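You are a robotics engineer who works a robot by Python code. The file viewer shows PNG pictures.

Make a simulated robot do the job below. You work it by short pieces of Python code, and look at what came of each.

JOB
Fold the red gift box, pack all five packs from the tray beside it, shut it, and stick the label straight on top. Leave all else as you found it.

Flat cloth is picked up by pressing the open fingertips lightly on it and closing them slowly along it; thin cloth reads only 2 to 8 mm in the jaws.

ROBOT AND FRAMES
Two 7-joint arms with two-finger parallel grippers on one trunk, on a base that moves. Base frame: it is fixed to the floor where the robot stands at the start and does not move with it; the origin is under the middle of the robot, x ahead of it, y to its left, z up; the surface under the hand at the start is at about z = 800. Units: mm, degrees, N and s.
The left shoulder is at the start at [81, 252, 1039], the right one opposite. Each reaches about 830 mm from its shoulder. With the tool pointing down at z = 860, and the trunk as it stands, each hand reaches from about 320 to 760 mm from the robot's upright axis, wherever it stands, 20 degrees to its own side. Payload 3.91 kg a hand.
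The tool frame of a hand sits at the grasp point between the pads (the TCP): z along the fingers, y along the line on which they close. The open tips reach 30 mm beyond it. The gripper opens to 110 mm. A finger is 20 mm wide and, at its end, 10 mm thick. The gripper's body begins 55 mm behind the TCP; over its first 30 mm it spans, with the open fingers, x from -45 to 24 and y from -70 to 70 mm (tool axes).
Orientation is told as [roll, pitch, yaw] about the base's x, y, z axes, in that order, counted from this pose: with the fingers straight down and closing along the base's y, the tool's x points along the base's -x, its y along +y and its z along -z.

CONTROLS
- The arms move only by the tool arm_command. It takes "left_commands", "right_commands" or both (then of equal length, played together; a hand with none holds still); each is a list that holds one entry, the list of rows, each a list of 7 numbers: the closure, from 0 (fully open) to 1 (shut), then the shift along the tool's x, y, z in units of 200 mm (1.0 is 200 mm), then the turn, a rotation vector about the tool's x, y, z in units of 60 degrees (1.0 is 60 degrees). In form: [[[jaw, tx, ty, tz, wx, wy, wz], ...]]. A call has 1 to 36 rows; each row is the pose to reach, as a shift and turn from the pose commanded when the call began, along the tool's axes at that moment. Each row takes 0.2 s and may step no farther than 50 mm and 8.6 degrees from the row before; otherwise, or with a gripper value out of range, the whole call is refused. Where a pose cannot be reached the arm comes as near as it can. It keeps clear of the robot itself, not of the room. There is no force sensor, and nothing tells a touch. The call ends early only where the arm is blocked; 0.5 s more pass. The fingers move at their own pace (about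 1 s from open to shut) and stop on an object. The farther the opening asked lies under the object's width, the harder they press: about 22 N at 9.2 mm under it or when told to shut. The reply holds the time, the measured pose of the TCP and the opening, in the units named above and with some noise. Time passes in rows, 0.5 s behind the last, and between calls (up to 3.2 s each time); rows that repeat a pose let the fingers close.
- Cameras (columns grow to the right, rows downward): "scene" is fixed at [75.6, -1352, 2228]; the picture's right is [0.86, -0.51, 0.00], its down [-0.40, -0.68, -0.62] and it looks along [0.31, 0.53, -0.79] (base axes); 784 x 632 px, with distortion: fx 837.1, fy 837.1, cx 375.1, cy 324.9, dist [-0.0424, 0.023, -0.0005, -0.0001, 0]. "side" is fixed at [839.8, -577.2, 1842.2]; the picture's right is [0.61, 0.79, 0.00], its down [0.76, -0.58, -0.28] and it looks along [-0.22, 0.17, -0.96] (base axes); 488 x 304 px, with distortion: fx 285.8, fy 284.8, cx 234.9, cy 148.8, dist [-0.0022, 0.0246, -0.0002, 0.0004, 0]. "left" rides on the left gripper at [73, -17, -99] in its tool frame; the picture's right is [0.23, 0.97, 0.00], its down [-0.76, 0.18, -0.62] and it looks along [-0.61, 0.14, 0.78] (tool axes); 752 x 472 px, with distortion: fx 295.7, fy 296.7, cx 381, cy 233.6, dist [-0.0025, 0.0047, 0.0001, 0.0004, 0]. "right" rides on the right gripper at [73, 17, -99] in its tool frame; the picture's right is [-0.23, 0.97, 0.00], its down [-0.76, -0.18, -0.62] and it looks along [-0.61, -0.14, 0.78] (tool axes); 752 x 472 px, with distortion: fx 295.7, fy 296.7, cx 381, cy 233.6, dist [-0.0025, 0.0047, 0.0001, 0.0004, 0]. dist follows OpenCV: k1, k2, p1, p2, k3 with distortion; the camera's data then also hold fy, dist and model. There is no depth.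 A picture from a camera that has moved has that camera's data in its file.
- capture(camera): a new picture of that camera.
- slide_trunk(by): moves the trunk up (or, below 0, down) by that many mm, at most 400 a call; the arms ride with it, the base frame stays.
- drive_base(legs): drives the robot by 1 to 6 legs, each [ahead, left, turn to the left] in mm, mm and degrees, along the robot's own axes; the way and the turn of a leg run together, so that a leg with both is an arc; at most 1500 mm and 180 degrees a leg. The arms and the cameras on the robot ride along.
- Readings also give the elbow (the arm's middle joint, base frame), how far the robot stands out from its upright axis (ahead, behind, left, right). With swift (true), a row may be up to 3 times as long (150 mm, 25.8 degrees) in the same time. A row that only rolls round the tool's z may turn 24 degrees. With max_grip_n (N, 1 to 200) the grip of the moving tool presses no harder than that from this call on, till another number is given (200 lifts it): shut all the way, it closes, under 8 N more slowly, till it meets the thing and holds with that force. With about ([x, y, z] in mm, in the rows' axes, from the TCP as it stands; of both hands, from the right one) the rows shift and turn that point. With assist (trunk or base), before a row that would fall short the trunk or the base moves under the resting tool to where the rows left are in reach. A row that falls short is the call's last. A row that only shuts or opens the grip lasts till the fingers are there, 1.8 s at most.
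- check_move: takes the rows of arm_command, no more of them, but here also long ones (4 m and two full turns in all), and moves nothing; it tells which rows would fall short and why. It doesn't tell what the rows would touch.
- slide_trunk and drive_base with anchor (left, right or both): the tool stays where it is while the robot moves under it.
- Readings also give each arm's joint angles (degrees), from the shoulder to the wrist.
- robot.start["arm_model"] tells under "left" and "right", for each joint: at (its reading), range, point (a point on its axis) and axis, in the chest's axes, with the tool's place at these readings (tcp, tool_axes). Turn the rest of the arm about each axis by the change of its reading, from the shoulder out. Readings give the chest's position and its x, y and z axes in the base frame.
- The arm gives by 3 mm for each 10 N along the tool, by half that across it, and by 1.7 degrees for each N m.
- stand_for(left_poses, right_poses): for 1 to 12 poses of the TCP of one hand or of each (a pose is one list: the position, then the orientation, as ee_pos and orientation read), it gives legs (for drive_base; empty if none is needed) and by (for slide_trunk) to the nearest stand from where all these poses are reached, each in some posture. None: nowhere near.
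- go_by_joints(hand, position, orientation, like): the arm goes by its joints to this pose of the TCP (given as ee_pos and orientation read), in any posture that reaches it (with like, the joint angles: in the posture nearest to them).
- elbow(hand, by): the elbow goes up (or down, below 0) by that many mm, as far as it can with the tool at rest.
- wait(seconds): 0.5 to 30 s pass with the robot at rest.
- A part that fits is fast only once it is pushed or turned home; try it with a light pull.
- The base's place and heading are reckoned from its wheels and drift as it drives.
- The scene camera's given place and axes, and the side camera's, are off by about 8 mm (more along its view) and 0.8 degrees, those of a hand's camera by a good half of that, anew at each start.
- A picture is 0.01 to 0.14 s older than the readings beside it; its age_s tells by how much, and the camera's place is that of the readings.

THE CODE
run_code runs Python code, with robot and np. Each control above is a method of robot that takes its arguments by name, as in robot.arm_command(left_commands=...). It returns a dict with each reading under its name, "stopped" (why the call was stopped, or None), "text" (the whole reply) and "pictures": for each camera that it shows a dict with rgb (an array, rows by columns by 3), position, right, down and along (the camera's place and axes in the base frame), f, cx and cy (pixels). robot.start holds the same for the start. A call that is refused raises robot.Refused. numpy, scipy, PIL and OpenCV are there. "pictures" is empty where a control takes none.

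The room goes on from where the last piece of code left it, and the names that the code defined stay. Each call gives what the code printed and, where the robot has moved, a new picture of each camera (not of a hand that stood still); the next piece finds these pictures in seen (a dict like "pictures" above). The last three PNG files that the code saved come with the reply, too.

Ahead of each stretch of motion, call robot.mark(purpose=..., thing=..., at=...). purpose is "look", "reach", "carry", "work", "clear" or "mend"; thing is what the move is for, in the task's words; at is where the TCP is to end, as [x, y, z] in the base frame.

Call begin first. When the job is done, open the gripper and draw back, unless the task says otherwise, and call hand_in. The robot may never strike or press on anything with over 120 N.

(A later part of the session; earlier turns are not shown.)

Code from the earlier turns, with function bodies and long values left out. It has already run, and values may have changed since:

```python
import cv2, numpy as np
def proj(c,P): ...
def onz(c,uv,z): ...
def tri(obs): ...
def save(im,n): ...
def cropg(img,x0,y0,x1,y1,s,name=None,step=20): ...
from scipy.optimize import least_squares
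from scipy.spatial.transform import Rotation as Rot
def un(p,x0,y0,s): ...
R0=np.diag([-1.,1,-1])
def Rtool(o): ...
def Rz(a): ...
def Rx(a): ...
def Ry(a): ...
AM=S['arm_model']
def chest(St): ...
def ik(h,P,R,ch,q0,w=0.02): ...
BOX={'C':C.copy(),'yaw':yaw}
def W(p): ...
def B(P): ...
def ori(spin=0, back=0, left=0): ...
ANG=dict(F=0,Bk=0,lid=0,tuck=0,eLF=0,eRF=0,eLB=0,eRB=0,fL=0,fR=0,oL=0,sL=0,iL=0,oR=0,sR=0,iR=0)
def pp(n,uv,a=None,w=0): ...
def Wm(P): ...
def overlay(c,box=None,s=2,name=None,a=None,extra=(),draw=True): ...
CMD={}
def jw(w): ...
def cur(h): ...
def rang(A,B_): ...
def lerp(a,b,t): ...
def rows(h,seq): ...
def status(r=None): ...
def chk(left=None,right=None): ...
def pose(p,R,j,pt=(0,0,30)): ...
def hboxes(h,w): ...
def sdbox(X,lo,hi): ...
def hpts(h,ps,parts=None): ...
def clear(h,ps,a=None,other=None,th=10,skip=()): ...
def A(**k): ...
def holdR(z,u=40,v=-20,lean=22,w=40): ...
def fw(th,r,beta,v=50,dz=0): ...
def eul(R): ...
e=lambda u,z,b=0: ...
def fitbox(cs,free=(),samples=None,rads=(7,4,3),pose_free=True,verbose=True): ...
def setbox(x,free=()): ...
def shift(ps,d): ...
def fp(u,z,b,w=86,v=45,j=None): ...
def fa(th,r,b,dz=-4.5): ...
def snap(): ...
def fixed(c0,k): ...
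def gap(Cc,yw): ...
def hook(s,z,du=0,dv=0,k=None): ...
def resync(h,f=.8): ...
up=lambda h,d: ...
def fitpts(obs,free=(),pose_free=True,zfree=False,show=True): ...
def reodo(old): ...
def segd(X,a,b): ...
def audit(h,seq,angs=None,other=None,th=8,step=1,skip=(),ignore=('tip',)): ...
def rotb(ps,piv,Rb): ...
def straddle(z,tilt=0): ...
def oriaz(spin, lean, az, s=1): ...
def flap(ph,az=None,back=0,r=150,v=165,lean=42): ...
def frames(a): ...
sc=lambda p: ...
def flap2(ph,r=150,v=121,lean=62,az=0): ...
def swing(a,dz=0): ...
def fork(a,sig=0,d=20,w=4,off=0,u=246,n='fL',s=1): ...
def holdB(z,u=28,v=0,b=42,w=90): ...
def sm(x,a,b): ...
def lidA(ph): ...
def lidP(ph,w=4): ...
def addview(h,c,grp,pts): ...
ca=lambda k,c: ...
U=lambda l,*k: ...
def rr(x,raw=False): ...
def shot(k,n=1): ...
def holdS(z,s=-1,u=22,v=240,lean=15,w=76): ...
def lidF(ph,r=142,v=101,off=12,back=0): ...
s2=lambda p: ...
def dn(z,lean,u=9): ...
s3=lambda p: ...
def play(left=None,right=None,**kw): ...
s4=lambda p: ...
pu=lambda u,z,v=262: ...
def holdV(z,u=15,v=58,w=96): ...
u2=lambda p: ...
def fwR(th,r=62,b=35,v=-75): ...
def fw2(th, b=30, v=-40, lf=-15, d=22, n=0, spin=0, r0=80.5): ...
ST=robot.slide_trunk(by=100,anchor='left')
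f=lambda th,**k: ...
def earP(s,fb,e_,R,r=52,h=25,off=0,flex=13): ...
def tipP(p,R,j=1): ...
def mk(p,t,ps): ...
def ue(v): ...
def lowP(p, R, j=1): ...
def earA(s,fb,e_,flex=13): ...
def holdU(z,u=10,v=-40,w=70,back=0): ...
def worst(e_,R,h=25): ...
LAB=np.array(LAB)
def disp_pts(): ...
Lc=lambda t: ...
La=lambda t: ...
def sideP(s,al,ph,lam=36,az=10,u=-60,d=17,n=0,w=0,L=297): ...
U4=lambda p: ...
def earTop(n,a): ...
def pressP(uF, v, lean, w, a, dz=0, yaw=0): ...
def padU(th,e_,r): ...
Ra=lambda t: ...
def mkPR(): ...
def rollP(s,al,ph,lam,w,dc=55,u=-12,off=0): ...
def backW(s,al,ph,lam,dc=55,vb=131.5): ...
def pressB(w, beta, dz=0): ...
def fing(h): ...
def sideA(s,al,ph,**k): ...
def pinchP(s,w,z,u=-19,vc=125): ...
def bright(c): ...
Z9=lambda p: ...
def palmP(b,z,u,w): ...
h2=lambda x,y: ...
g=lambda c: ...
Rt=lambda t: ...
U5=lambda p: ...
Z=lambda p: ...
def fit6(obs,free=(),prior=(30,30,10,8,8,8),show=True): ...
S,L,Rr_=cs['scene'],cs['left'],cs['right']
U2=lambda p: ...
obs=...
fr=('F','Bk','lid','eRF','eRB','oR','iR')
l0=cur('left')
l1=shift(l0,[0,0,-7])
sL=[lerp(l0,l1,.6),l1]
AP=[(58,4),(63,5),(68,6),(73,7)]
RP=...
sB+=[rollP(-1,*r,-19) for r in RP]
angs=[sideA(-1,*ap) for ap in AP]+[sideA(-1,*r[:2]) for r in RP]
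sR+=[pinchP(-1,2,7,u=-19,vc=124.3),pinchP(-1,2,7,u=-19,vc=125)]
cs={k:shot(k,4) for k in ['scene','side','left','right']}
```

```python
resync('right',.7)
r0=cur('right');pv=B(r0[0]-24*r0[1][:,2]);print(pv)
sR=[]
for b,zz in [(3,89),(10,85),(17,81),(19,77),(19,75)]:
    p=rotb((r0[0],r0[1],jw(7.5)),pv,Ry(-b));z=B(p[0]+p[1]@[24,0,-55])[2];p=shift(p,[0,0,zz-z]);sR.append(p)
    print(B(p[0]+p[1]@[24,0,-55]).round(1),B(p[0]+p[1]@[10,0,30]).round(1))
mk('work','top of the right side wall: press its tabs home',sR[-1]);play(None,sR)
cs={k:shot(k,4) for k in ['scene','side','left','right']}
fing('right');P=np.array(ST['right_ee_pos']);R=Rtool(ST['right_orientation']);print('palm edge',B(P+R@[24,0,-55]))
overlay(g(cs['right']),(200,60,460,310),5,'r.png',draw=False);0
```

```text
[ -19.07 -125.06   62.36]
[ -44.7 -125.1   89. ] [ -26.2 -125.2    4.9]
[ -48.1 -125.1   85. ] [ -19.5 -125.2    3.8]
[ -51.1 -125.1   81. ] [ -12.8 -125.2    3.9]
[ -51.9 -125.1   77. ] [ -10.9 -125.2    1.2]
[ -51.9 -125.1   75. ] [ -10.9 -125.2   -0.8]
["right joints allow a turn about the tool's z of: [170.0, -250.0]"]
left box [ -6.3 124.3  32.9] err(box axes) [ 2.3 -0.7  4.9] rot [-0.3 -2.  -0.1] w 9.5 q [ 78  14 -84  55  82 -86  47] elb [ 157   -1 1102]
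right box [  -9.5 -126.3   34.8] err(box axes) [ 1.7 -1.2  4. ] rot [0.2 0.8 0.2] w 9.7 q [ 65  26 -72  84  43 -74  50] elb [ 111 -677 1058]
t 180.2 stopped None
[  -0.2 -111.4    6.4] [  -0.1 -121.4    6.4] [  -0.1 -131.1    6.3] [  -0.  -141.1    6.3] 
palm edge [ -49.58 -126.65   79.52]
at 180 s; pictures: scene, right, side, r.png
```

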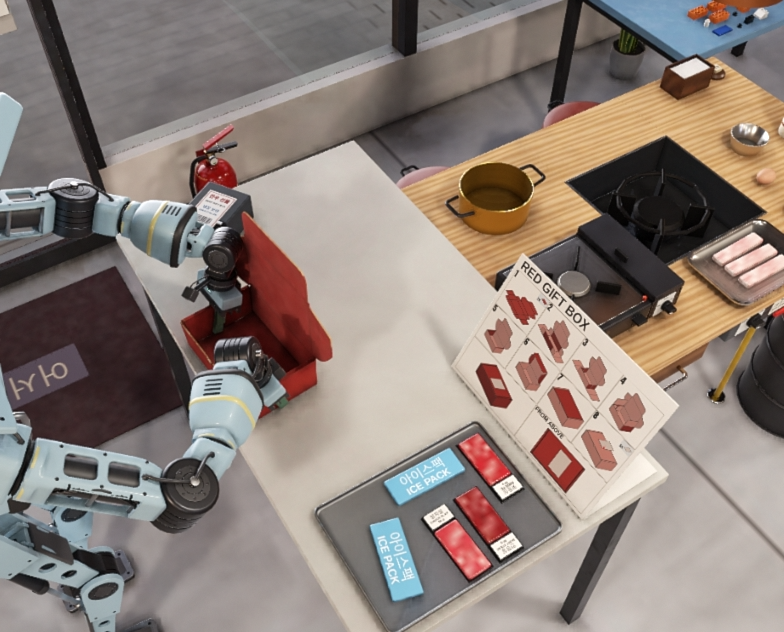

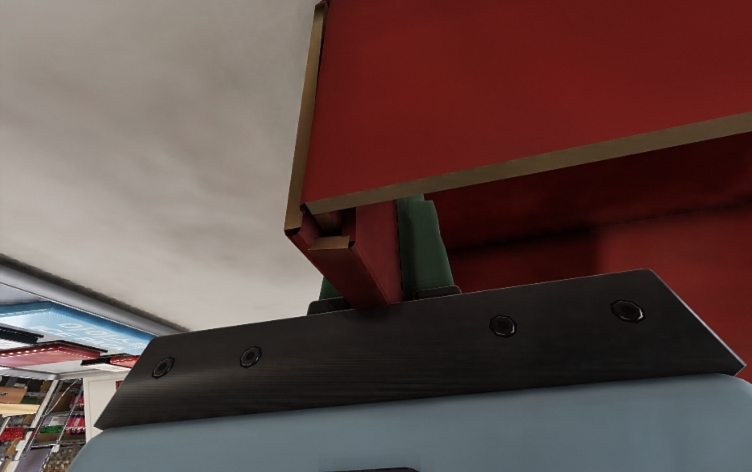

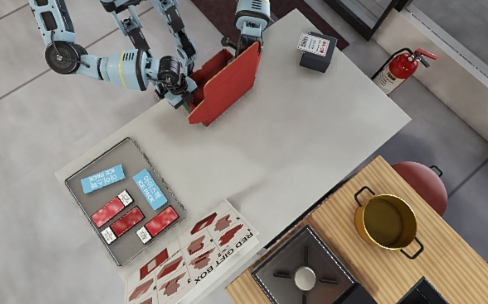

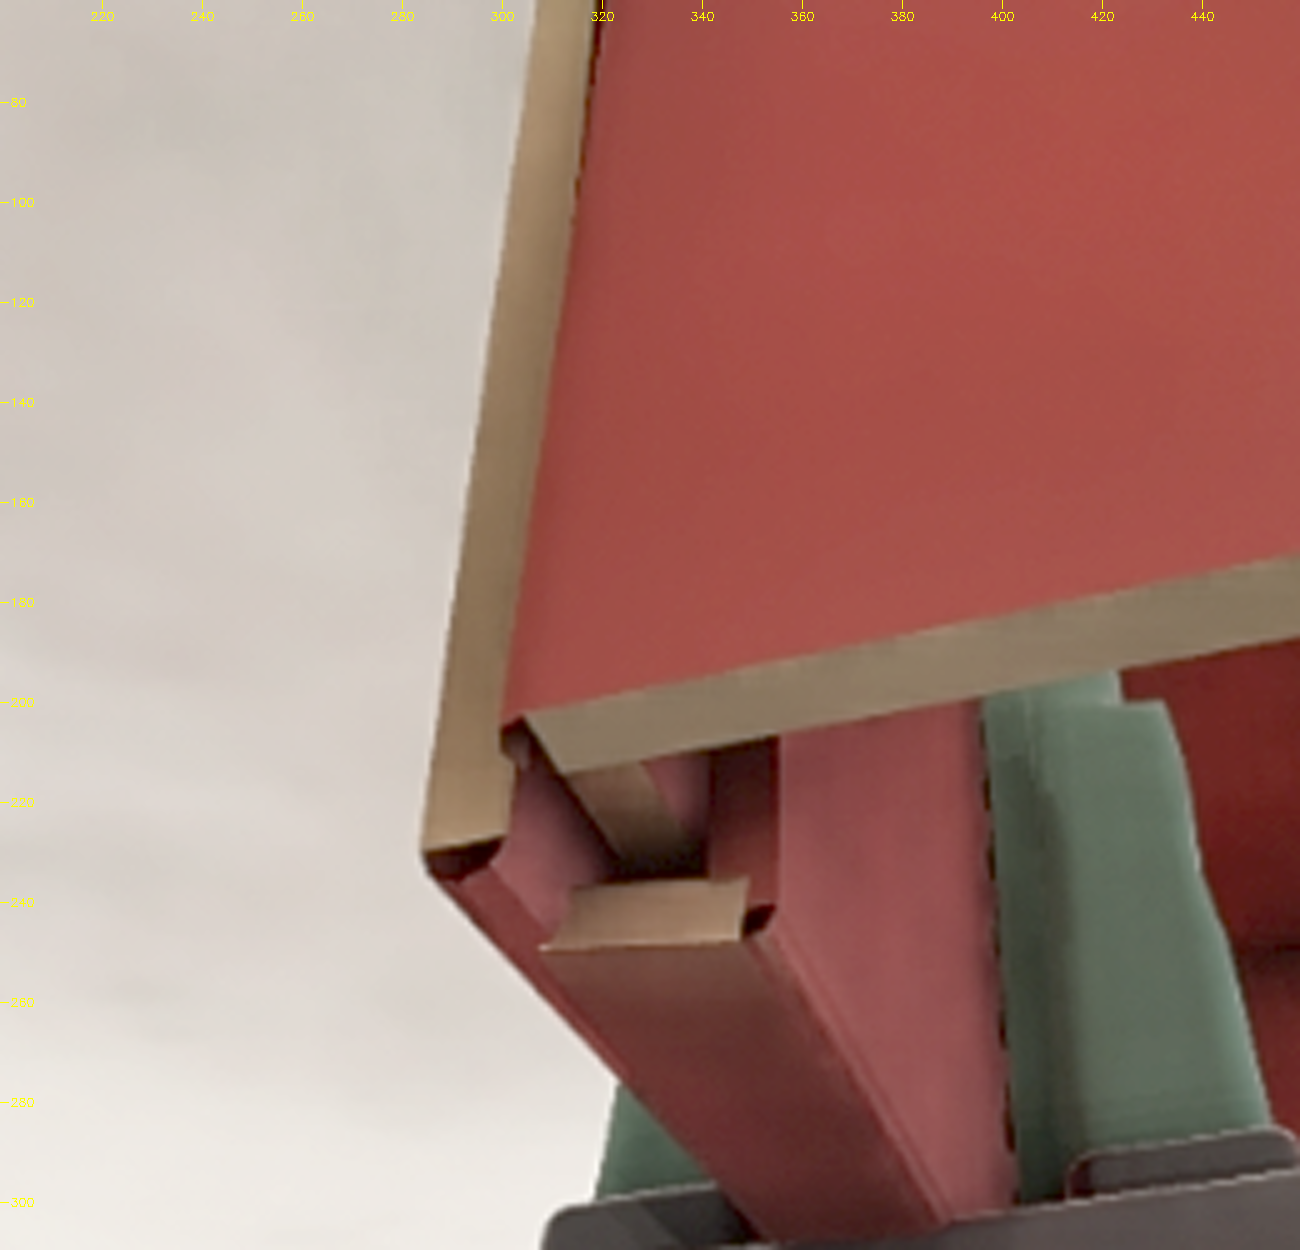

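```python
p0=shift(cur('right'),[0,0,-3]);p1=(p0[0],p0[1],jw(26));p2=shift(p1,[1.5,-1,11])
mk('work','right inner wall of the box: press home, then let go to check that its tabs hold',p2)
play(None,[p0,p1,lerp(p1,p2,.5),p2])
cs={k:shot(k,6) for k in ['scene','side','left','right']}
overlay(g(cs['right']),(240,120,480,320),6,'r.png',draw=False);overlay(g(cs['left']),(0,0,752,320),2,'l.png',draw=False);0
```

```text
["right joints allow a turn about the tool's z of: [170.0, -250.0]"]
left box [ -6.3 124.3  33. ] err(box axes) [ 2.3 -0.7  5. ] rot [-0.2 -2.  -0.1] w 9.5 q [ 78  14 -84  55  82 -86  48] elb [ 157   -1 1102]
right box [  -8.3 -125.1   35.6] err(box axes) [ 1.4  0.9 -3.2] rot [ 0.1  0.1 -0.1] w 25.6 q [ 65  27 -72  85  43 -74  50] elb [ 110 -678 1058]
t 181.7 stopped None
at 182 s; pictures: scene, right, side, r.png, l.png
```

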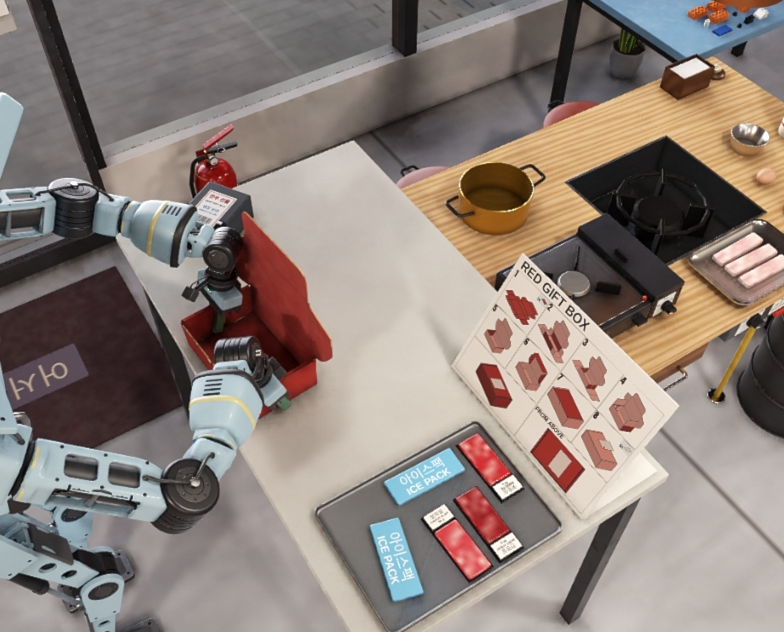

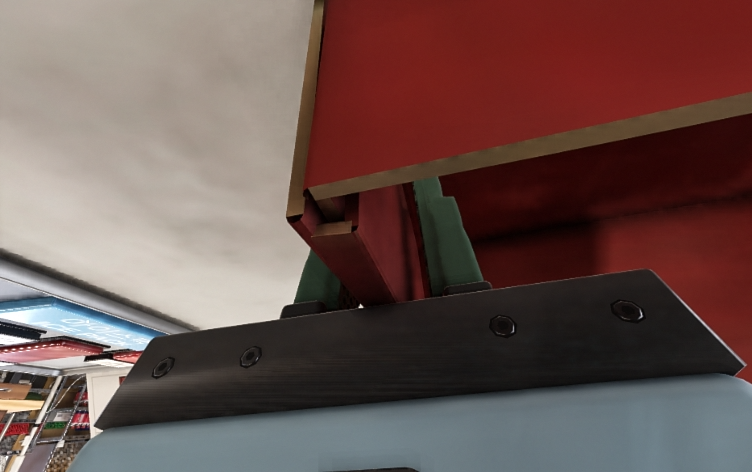

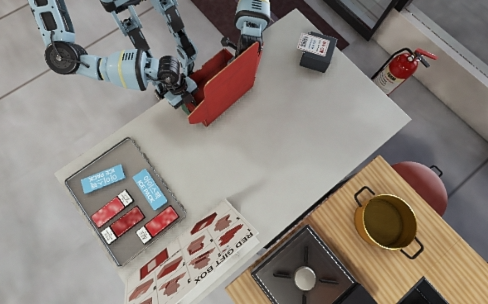

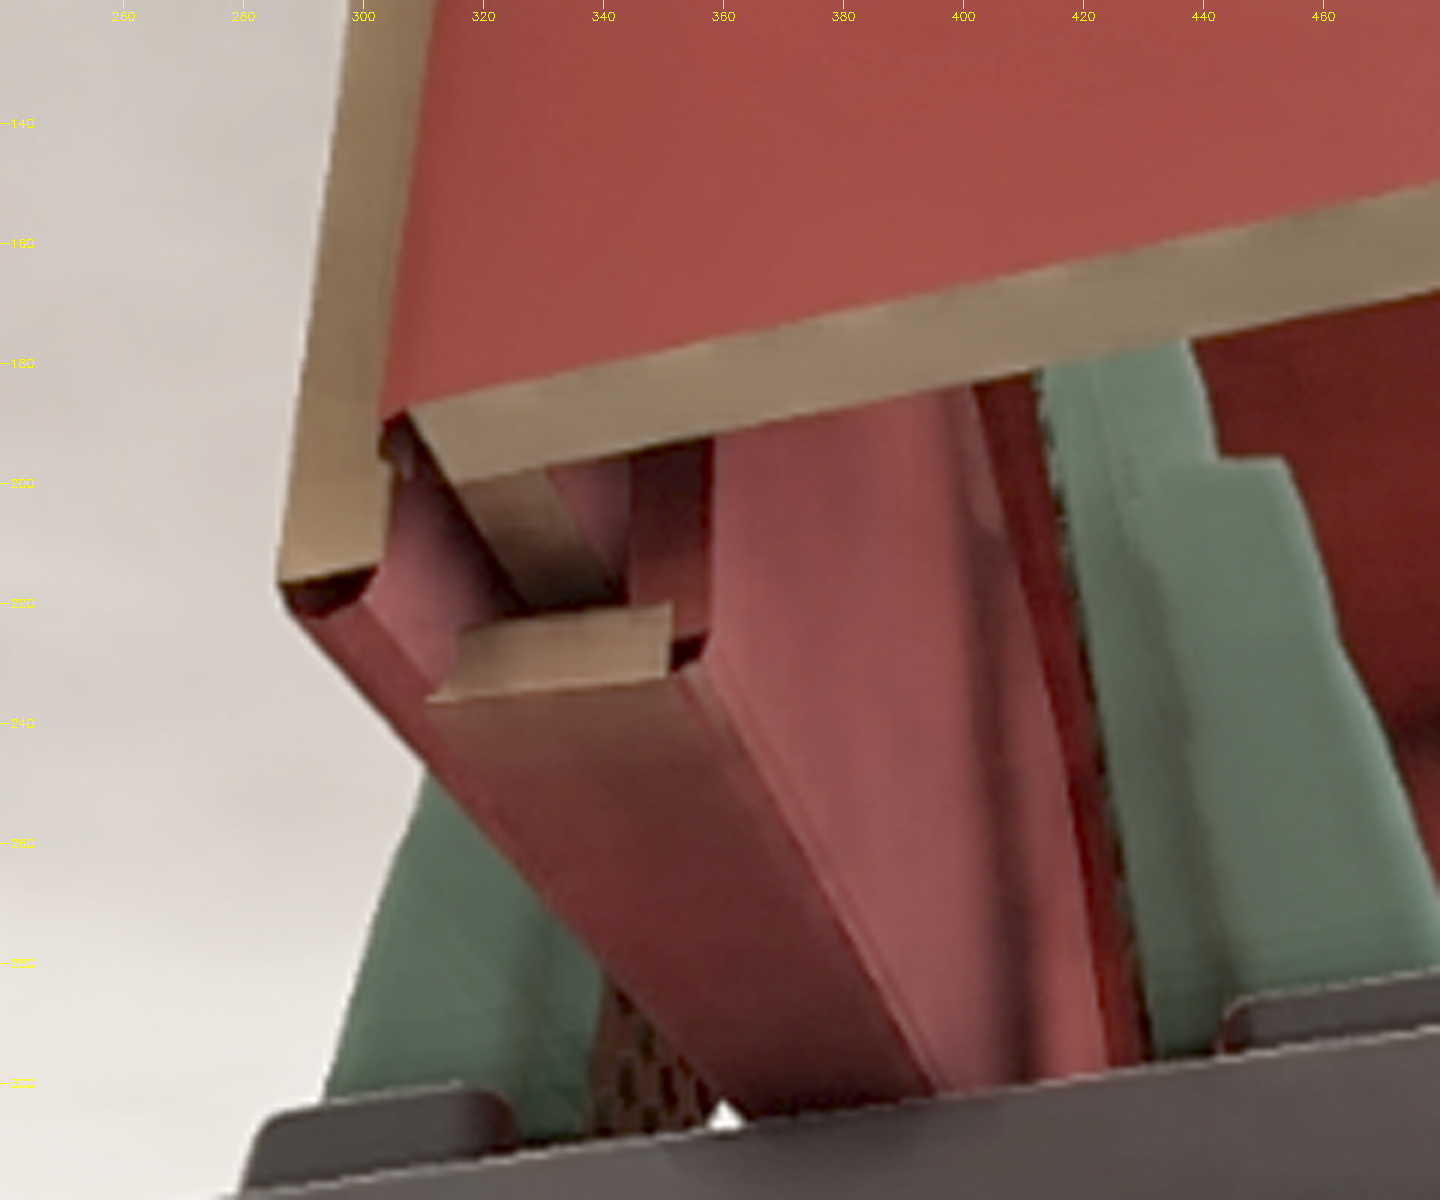

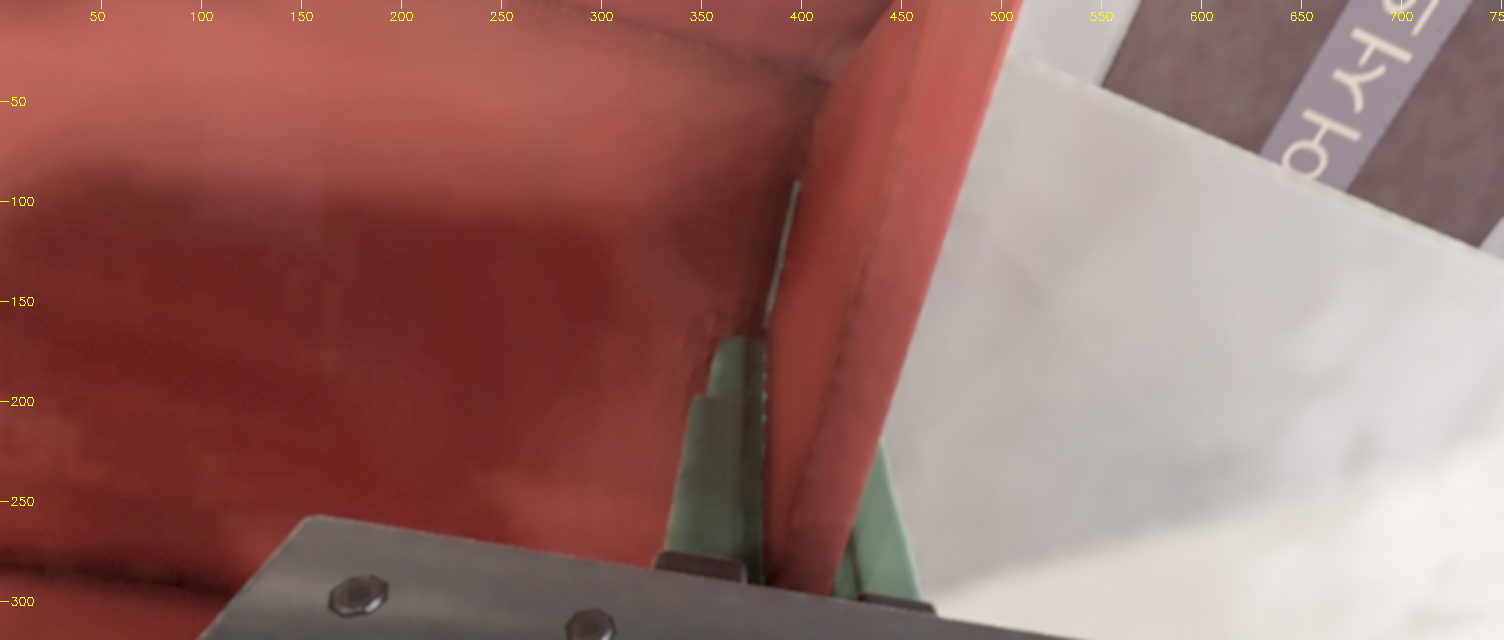

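```python
S=shot('scene',10);Sd=shot('side',10);Rr_=shot('right',6)
cropg(S['rgb'],355,425,535,610,8,'sc.png',step=10);cropg(Sd['rgb'],72,155,188,252,12,'sd.png',step=10);cropg(Rr_['rgb'],0,240,200,400,8,'r.png',step=10);0
```

```text
at 182 s; pictures: sc.png, sd.png, r.png
```

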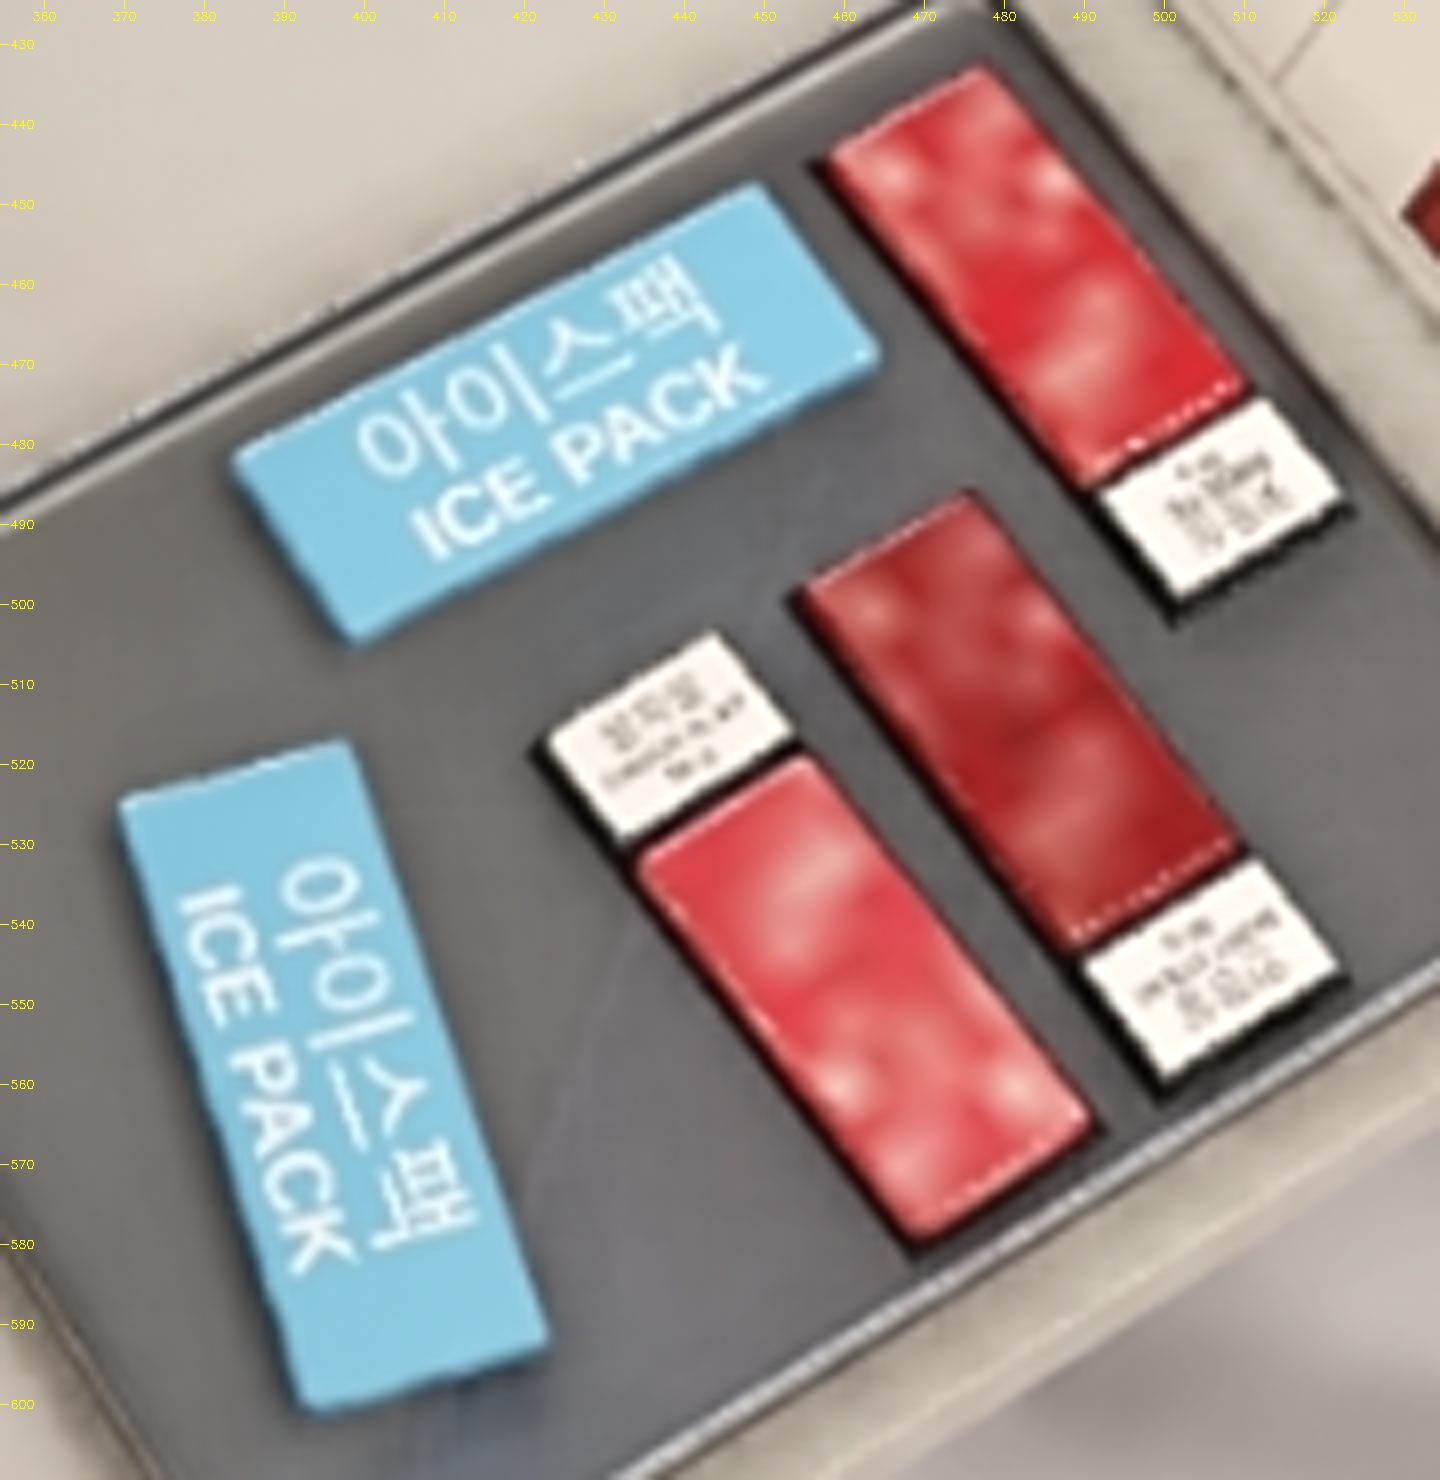

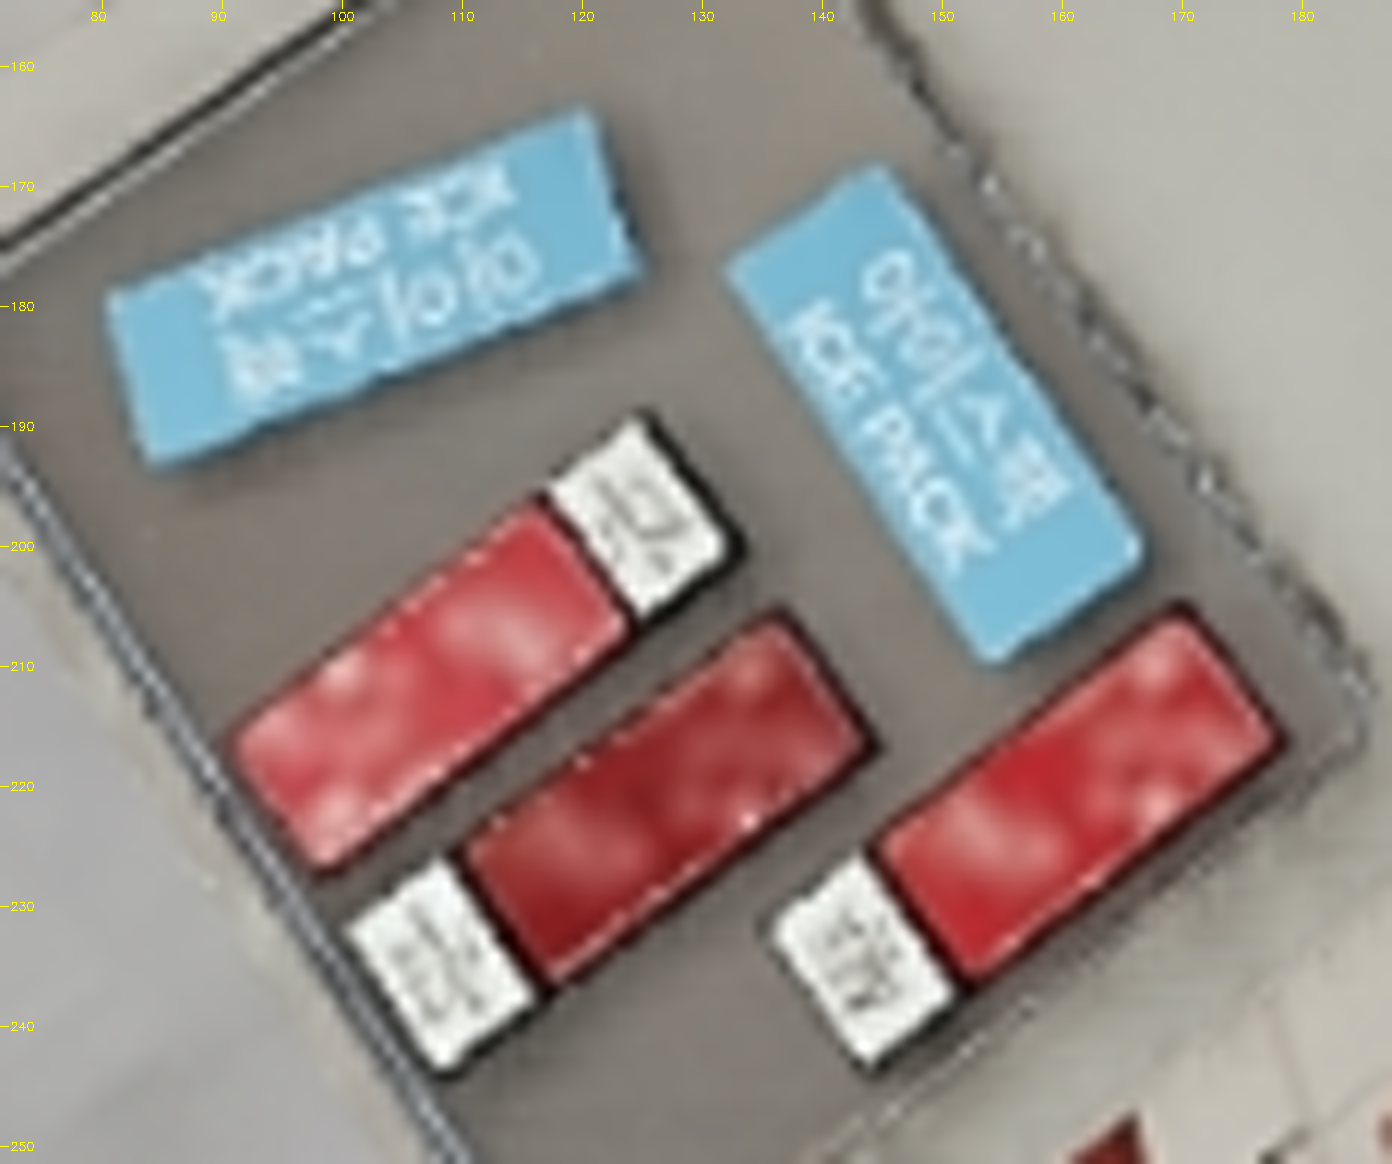

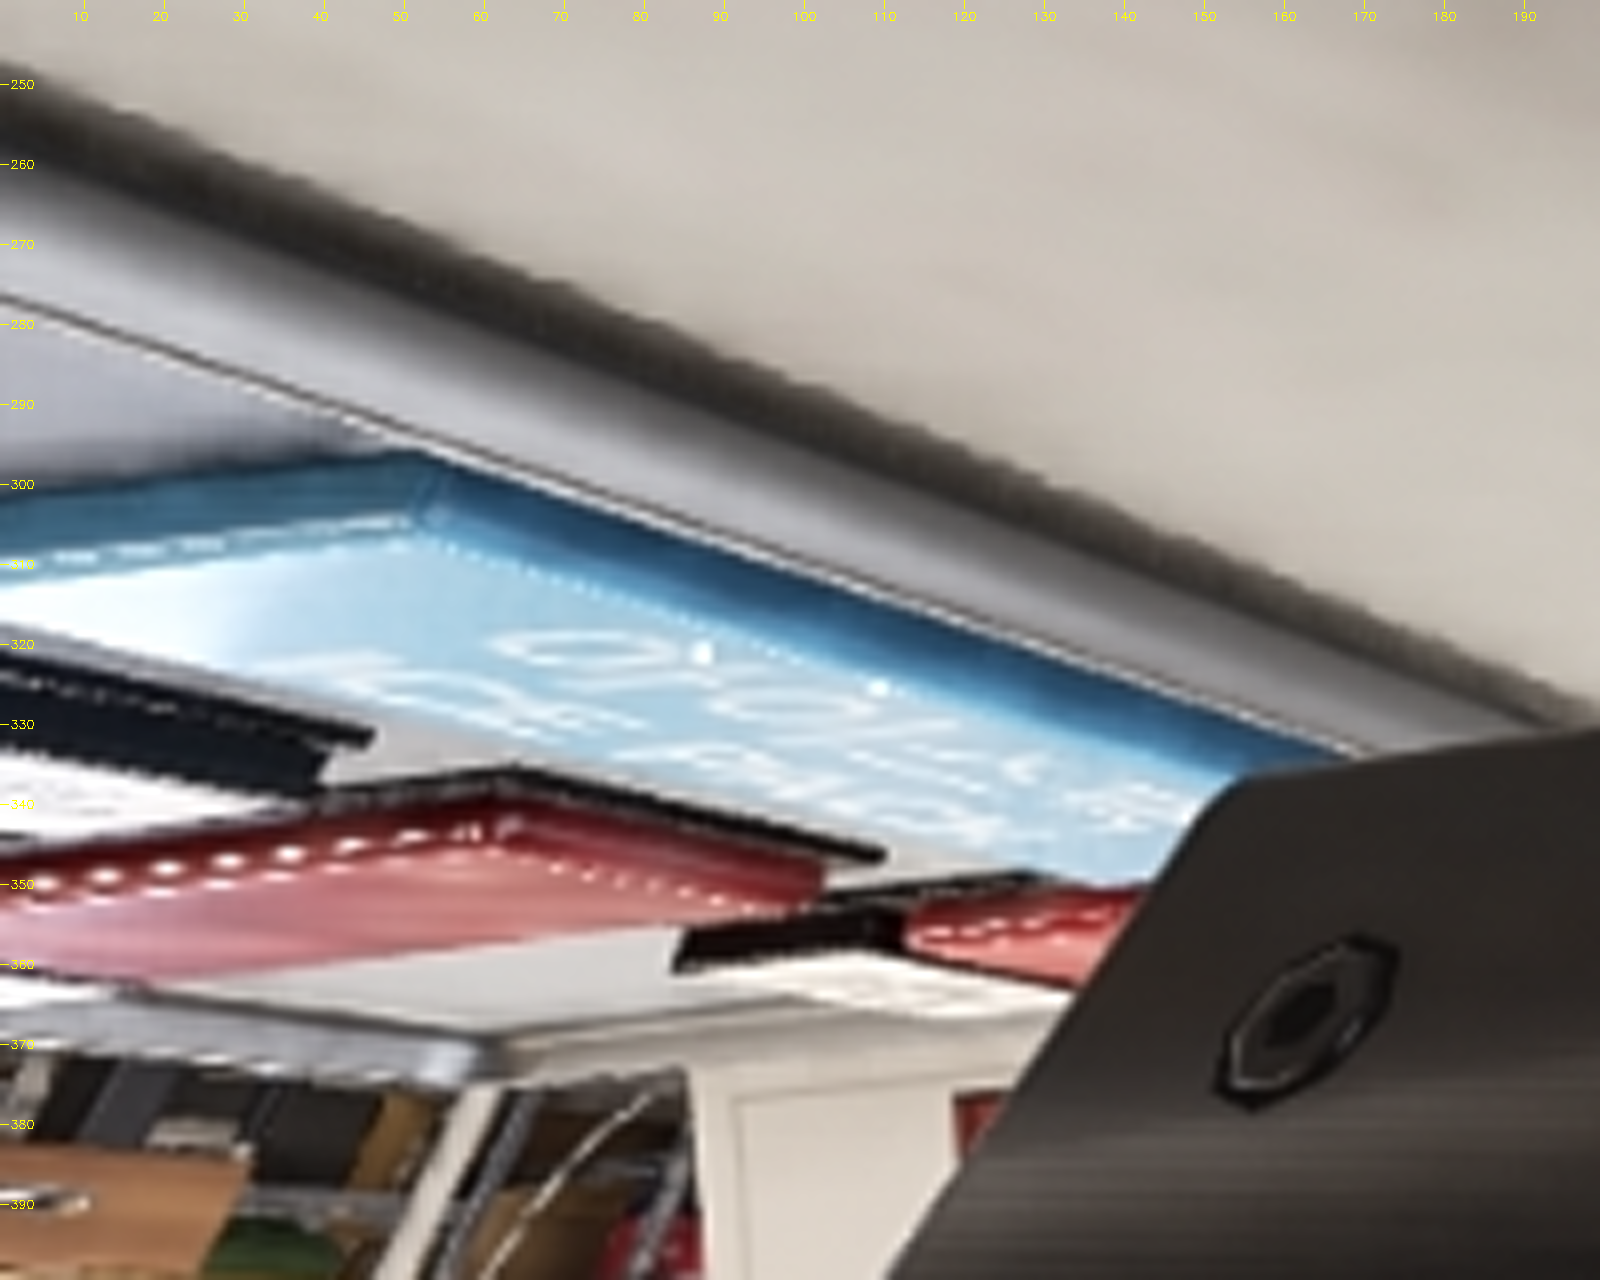

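```python
US=lambda p:un(p,355,425,8);UD=lambda p:un(p,72,155,12);UR=lambda p:un(p,0,240,8)
PKo={'ice1':([(230,460),(757,178),(884,355),(355,645)],[(876,160),(1148,548),(988,670),(722,266)]),
'ice2':([(116,800),(346,735),(553,1342),(308,1415)],[(590,102),(643,274),(150,472),(103,292)]),
'm1':([(541,738),(715,628),(1096,1116),(920,1242)],[(634,417),(732,543),(318,876),(224,745)]),
'm2':([(800,592),(972,490),(1341,968),(1166,1080)],[(776,613),(868,738),(443,1073),(345,925)]),
'm3':([(826,155),(985,62),(1346,497),(1178,601)],[(1181,610),(1280,738),(868,1067),(768,925)])}
PK={}
for k,(a_,b_) in PKo.items():
    T=np.array([np.ravel(tri([(S,US(p)),(Sd,UD(q))])[0]) if isinstance(tri([(S,US(p)),(Sd,UD(q))]),tuple) else tri([(S,US(p)),(Sd,UD(q))]) for p,q in zip(a_,b_)])
    Pa=np.array([onz(S,US(p),814) for p in a_]).reshape(4,3);Pb=np.array([onz(Sd,UD(p),814) for p in b_]).reshape(4,3)
    print(k,'tri z',T[:,2].round(1))
    for P in (Pa,Pb):
        e=[np.linalg.norm(P[i]-P[(i+1)%4]) for i in range(4)]
        d=(P[1]-P[0]+P[2]-P[3]) if e[0]>e[1] else (P[2]-P[1]+P[3]-P[0])
        print('   c',P.mean(0).round(1),'edges',np.round(e,1),'dir',round(np.degrees(np.arctan2(d[1],d[0])),1))
    PK[k]=(Pa,Pb)
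print('ice1 corner',tri([(S,US((230,460))),(Rr_,UR((418,538)))]),tri([(Sd,UD((876,160))),(Rr_,UR((418,538)))]))
P=onz(Rr_,UR((418,538)),814);print(P, [ (z,proj(Rr_,np.array([[*np.ravel(P)[:2],z]])).round(1)) for z in (814,808,802)], UR((440,452)))
print('m2 corner top',tri([(S,US((972,490))),(Rr_,UR((818,915)))]),'bottom',onz(Rr_,UR((886,850)),803))
print('m2 corner top',tri([(S,US((800,592))),(Rr_,UR((505,845)))]),'bottom',tri([(S,US((786,600))),(Rr_,UR((515,765)))]))
S0=S
for p in [(476,421),(561,527),(392,634),(314,511)]: print('tray',np.ravel(onz(S,np.array(p,float),812)).round())
```

```text
ice1 tri z [815.  816.6 814.9 814. ]
   c [ 535.7 -731.6  814. ] edges [150.5  56.7 149.2  56.6] dir 0.3
   c [ 534.7 -731.9  814. ] edges [148.4  56.9 149.9  54.6] dir 0.0
ice2 tri z [814.1 814.1 814.7 814.6]
   c [ 402.4 -845.7  814. ] edges [ 55.6 151.1  56.1 151. ] dir -103.8
   c [ 401.6 -845.3  814. ] edges [ 57.8 151.3  58.4 151.1] dir -104.0
m1 tri z [817.2 817.  815.3 813.4]
   c [ 514.7 -873.2  814. ] edges [ 50.  144.1  50.3 145.3] dir -87.0
   c [ 513.6 -874.2  814. ] edges [ 49.8 144.4  48.8 144.2] dir -85.9
m2 tri z [812.9 814.7 814.3 816.4]
   c [ 584.8 -872.3  814. ] edges [ 49.9 142.5  49.6 142.6] dir -88.6
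   c [ 583.8 -872.   814. ] edges [ 46.9 144.9  52.1 144.3] dir -88.5
m3 tri z [813.3 813.3 814.2 814.6]
   c [ 655.8 -776.6  814. ] edges [ 48.7 143.2  50.1 143. ] dir -88.2
   c [ 655.7 -776.4  814. ] edges [ 48.2 144.2  50.3 143.7] dir -88.3
ice1 corner (array([ 461.6 , -702.86,  813.72]), [1.1087810458486984, 1.1087810458488554]) (array([ 461.59, -703.5 ,  814.6 ]), [1.4723548710559806, 1.4723548710561118])
[[ 462.86 -702.89  814.  ]] [(814, array([[ 51.8, 306.8]])), (808, array([[ 56. , 299.3]])), (802, array([[ 60., 292.]]))] (54.5625, 296.0625)
m2 corner top (array([ 608.28, -800.  ,  813.57]), [0.18809908923219873, 0.18809908923234822]) bottom [[ 615.16 -800.2   803.  ]]
m2 corner top (array([ 560.13, -800.06,  812.37]), [1.64758976975695, 1.6475897697570556]) bottom (array([ 557.21, -798.09,  804.02]), [0.2839235193608271, 0.28392351936070515])
tray [ 691. -679.  812.]
tray [ 695. -949.  812.]
tray [ 327. -959.  812.]
tray [ 319. -689.  812.]
at 182 s; pictures: none, as the robot has not moved
```

```python
print(robot.start['text'][:900])
PKC={k:(PK[k][0].mean(0)+PK[k][1].mean(0))/2 for k in PK}
PKD={'ice1':0.2,'ice2':76.1,'m1':93.5,'m2':91.5,'m3':91.8}
def rpy(R):
    return [float(a) for a in Rot.from_matrix(R@R0.T).as_euler('xyz',degrees=True)]
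print(rpy(CMD['right'][1]),ST['right_orientation'])
poses=[[*map(float,PKC[k][:2]),834.,0.,0.,PKD[k]] for k in PKC]+[[655.,-776.,950.,0,0,92.]]
for bx in ([363,-308],[540,-400]):
    r=robot.stand_for(right_poses=poses+[[bx[0],bx[1],835.,0,0,96.],[bx[0],bx[1],940.,0,0,96.]])
    print(bx,r['text'])
save(cv2.resize(S['rgb'][150:632,0:400],None,fx=2.6,fy=2.6,interpolation=cv2.INTER_CUBIC),'sc.png')
print(AM['right']['range'],AM['left']['range'])
```

```text
time: 0.0
left_ee_pos: [432.0, -23.7, 1041.9]
left_orientation: [0.0, -0.1, -0.1]
left_width: 109.9
left_joint angles: [131.3, 4.8, -64.8, 92.6, 99.7, -115.2, 91.7]
left_elbow: [408.5, 253.0, 1095.9]
right_ee_pos: [399.5, -459.5, 1025.5]
right_orientation: [0.1, 0.1, -0.1]
right_width: 110.0
right_joint angles: [18.6, 103.2, 37.3, 109.2, 109.9, -105.6, 28.0]
right_elbow: [129.5, -571.0, 1124.7]
trunk travel left (down, up): [-300.0, 214.0]
robot x, y, heading: [-4.4, -0.2, -0.1]
stands out: [492.0, 316.0, 322.0, 644.0]
chest position: [63.9, 0.2, 1049.6]
chest axes: [[0.8328, 0.0, -0.5536], [0.0, 1.0, 0.0], [0.5536, 0.0, 0.8328]]
[-0.14089529119097158, -19.080091195178632, 6.644135516835586] [0.0, -19.0, 6.5]
[363, -308] legs: [[300.0, 0.0, 0.0]]
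by: -100.0
[540, -400] legs: [[300.0, 0.0, 0.0]]
by: -100.0
[[-66.0, 170.0], [-23.0, 147.0], [-147.0, 147.0], [2.0, 144.0], [-164.0, 164.0], [-115.0, 115.0], [-172.0, 172.0]] [[-66.0, 170.0], [-23.0, 147.0], [-147.0, 147.0], [2.0, 144.0], [-164.0, 164.0], [-115.0, 115.0], [-172.0, 172.0]]
at 182 s; pictures: scene, side, sc.png
```

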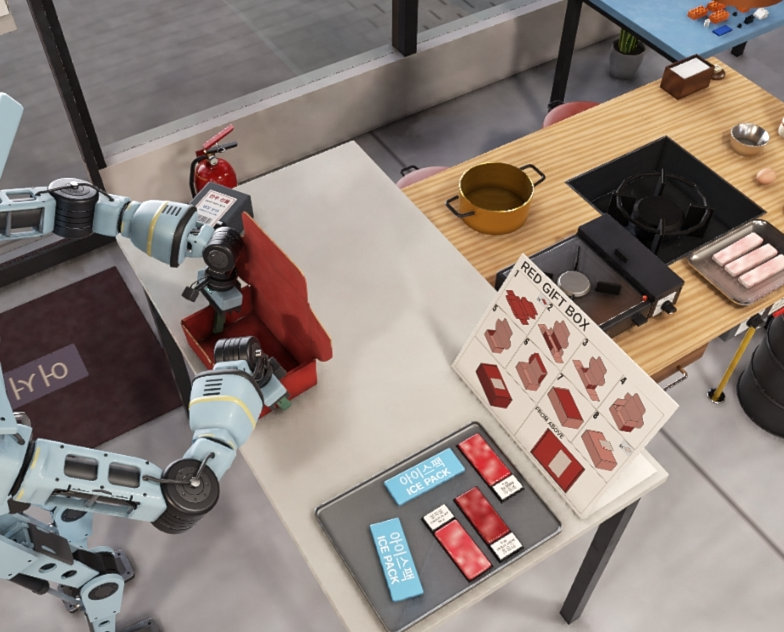

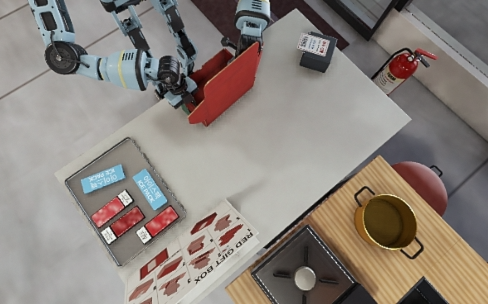

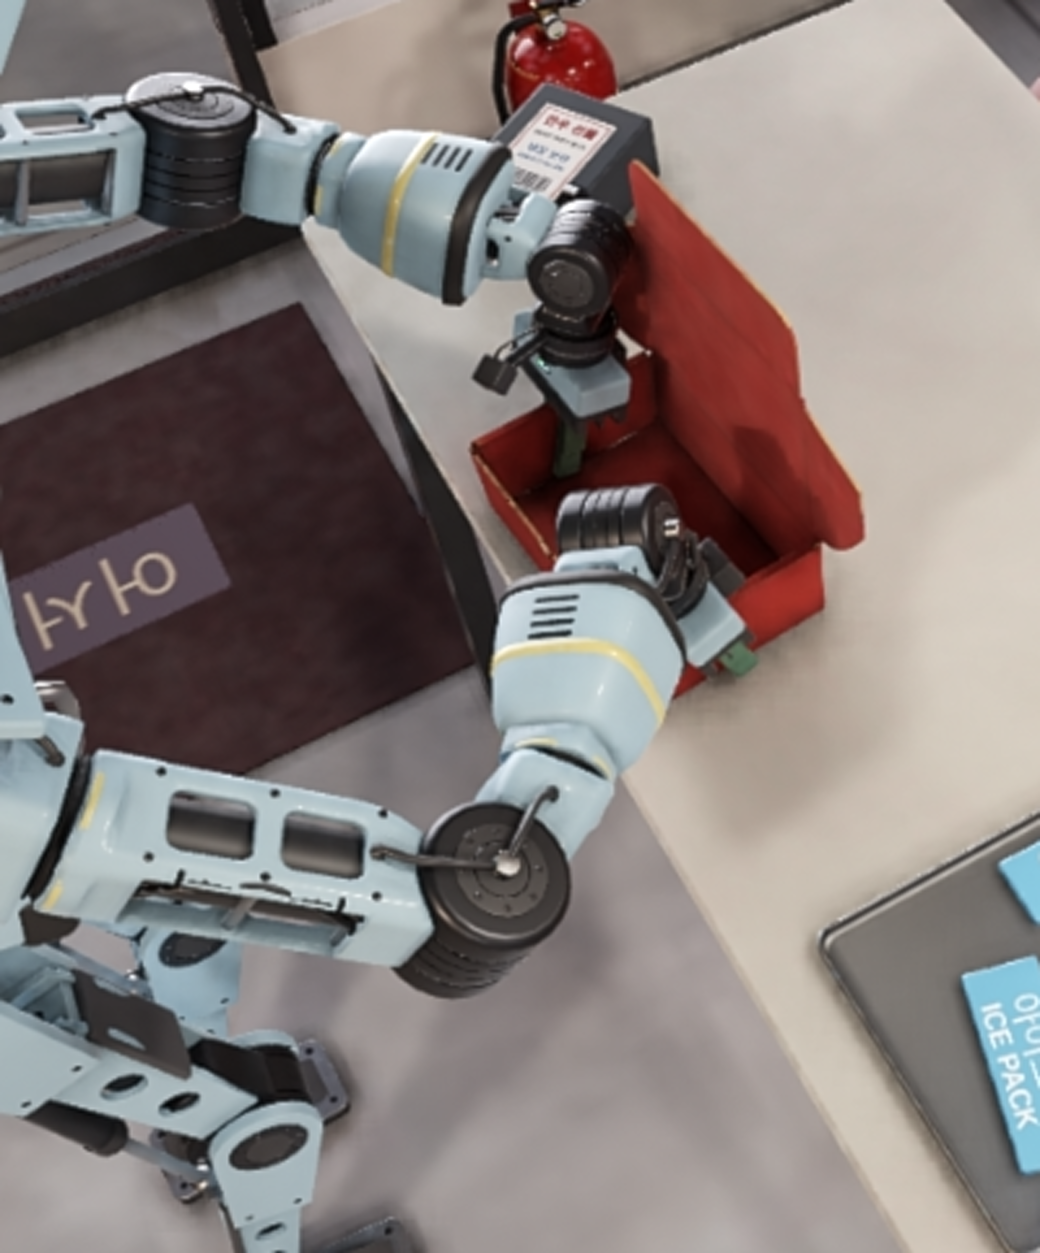

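```python
import copy
def chestAt(x,y,dz=0):
    t=-dz/192.4;pitch=12.8+t*20.8
    return np.array([x+3+65*t,y,1242+dz]),Ry(pitch)
print(chest(ST), chestAt(-166.8,-304))
def flapP(s,th,f,w,a=85,b=52,psi=40,bk=90):
    an=A(Bk=bk,lid=180-bk-th,**{'fL' if s>0 else 'fR':f});n='fL' if s>0 else 'fR';T=frames(an)[n]
    p=pp(n,[(161+a,s*(117+b))],an,-0.0)[0];Ua,Vb=T[:3,0],s*T[:3,1];c,sn=np.cos(np.radians(psi)),np.sin(np.radians(psi))
    z=-(c*Ua+sn*Vb);x=-sn*Ua+c*Vb;R=Rz(BOX['yaw'])@np.c_[x,np.cross(z,x),z]
    return pose(p,R,jw(w))
def worst(h,seq,ch,q0):
    q=np.array(q0,float);E=0;M=999;ez=9999
    for ps in seq:
        q,e,mg,el=ik(h,ps[0],ps[1],ch,q);E=max(E,e);M=min(M,mg);ez=min(ez,el[2])
    return round(E,1),round(M),round(ez)
keep=copy.deepcopy(BOX)
LABc=np.array(LAB).mean(0) if not isinstance(LAB,dict) else np.array(list(LAB.values())).mean(0);print(LABc)
def horizP(p,az,dip,roll,w):
    # fingers close vertically; hand points along azimuth az, dipping by dip
    R=Rz(az)@Ry(-(90-dip))@Rz(roll)@R0
    return (np.array(p,float)-30*R[:,2],R,jw(w))
for rx,ry,dz,bx,by in [(75,-420,0,545,-400),(75,-400,0,560,-390),(50,-420,-60,540,-400),(90,-430,0,560,-410)]:
    BOX['C']=np.array([bx,by,803.96]);BOX['yaw']=3;ch=chestAt(rx,ry,dz);print('--',rx,ry,dz,bx,by)
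    qR=[75,20,-70,72,64,-88,-47];qL=[78,20,-88,73,69,-77,61]
    print(' picks',{k:worst('right',[(np.r_[PKC[k][:2],z],Rz(PKD[k])@R0,0) for z in (930,834)],ch,qR) for k in PKC})
    print(' place',worst('right',[tipP([-5,0,z],ori(90)) for z in (110,2)],ch,qR))
    for h,s,q,f0 in [('right',-1,qR,0),('left',1,qL,35)]:
        seq=[flapP(s,86,f,3) for f in np.linspace(f0,95,8)]+[flapP(s,th,92,3) for th in np.linspace(80,48,5)]
        print(' flap',h,worst(h,seq,ch,q))
    print(' tuck',worst('right',[tipP([-35,20,232],ori(90)),tipP([-20,20,152],ori(90)),tipP([-45,20,110],ori(90,22))],ch,qR))
    for roll in (90,-90):
        print(' label',roll,worst('left',[horizP([420,72,878],34.7,8,roll,3)],ch,qL),worst('left',[horizP([420,72,878],34.7,8,roll,3),horizP([420,-150,920],20,8,roll,3),horizP(W([-45,-20,95]),3,8,roll,3)],ch,qL))
BOX.update(keep)
```

```text
(array([-164.9, -303.8, 1243.1]), array([[ 0.98, -0.01,  0.22],
       [ 0.01,  1.  ,  0.  ],
       [-0.22,  0.  ,  0.98]])) (array([-163.8, -304. , 1242. ]), array([[ 0.98,  0.  ,  0.22],
       [ 0.  ,  1.  ,  0.  ],
       [-0.22,  0.  ,  0.98]]))
[457.2   98.11 877.81]
-- 75 -420 0 545 -400
 picks {'ice1': (np.float64(0.0), 29, 1111), 'ice2': (np.float64(0.0), 23, 1160), 'm1': (np.float64(0.0), 33, 1131), 'm2': (np.float64(0.0), 32, 1121), 'm3': (np.float64(0.0), 31, 1115)}
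 place (np.float64(0.0), 27, 1111)
 flap right (np.float64(0.0), 21, 969)
 flap left (np.float64(0.0), 17, 960)
 tuck (np.float64(0.0), 28, 1193)
 label 90 (np.float64(0.0), 16, 931) (np.float64(1.0), 11, 916)
 label -90 (np.float64(0.0), 20, 1128) (np.float64(0.0), 12, 912)
-- 75 -400 0 560 -390
 picks {'ice1': (np.float64(0.0), 29, 1112), 'ice2': (np.float64(0.0), 26, 1167), 'm1': (np.float64(0.0), 33, 1133), 'm2': (np.float64(0.0), 32, 1122), 'm3': (np.float64(0.0), 31, 1115)}
 place (np.float64(0.0), 27, 1111)
 flap right (np.float64(0.0), 22, 977)
 flap left (np.float64(0.0), 20, 962)
 tuck (np.float64(0.0), 29, 1191)
 label 90 (np.float64(0.0), 14, 933) (np.float64(1.0), 11, 915)
 label -90 (np.float64(0.0), 20, 1110) (np.float64(0.0), 13, 912)
-- 50 -420 -60 540 -400
 picks {'ice1': (np.float64(0.0), 28, 1098), 'ice2': (np.float64(0.0), 21, 1123), 'm1': (np.float64(0.0), 27, 1105), 'm2': (np.float64(0.0), 28, 1100), 'm3': (np.float64(0.0), 28, 1094)}
 place (np.float64(0.0), 29, 1098)
 flap right (np.float64(0.1), 15, 923)
 flap left (np.float64(0.1), 11, 901)
 tuck (np.float64(0.0), 28, 1192)
 label 90 (np.float64(0.0), 14, 872) (np.float64(1.0), 2, 850)
 label -90 (np.float64(0.0), 14, 1110) (np.float64(0.0), 1, 849)
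-- 90 -430 0 560 -410
 picks {'ice1': (np.float64(0.0), 29, 1111), 'ice2': (np.float64(0.0), 20, 1163), 'm1': (np.float64(0.0), 33, 1133), 'm2': (np.float64(0.0), 32, 1122), 'm3': (np.float64(0.0), 31, 1115)}
 place (np.float64(0.0), 27, 1111)
 flap right (np.float64(0.0), 21, 969)
 flap left (np.float64(0.0), 17, 960)
 tuck (np.float64(0.0), 28, 1193)
 label 90 (np.float64(0.0), 17, 936) (np.float64(1.0), 10, 916)
 label -90 (np.float64(0.0), 20, 1136) (np.float64(0.0), 10, 911)
at 182 s; pictures: none, as the robot has not moved
```

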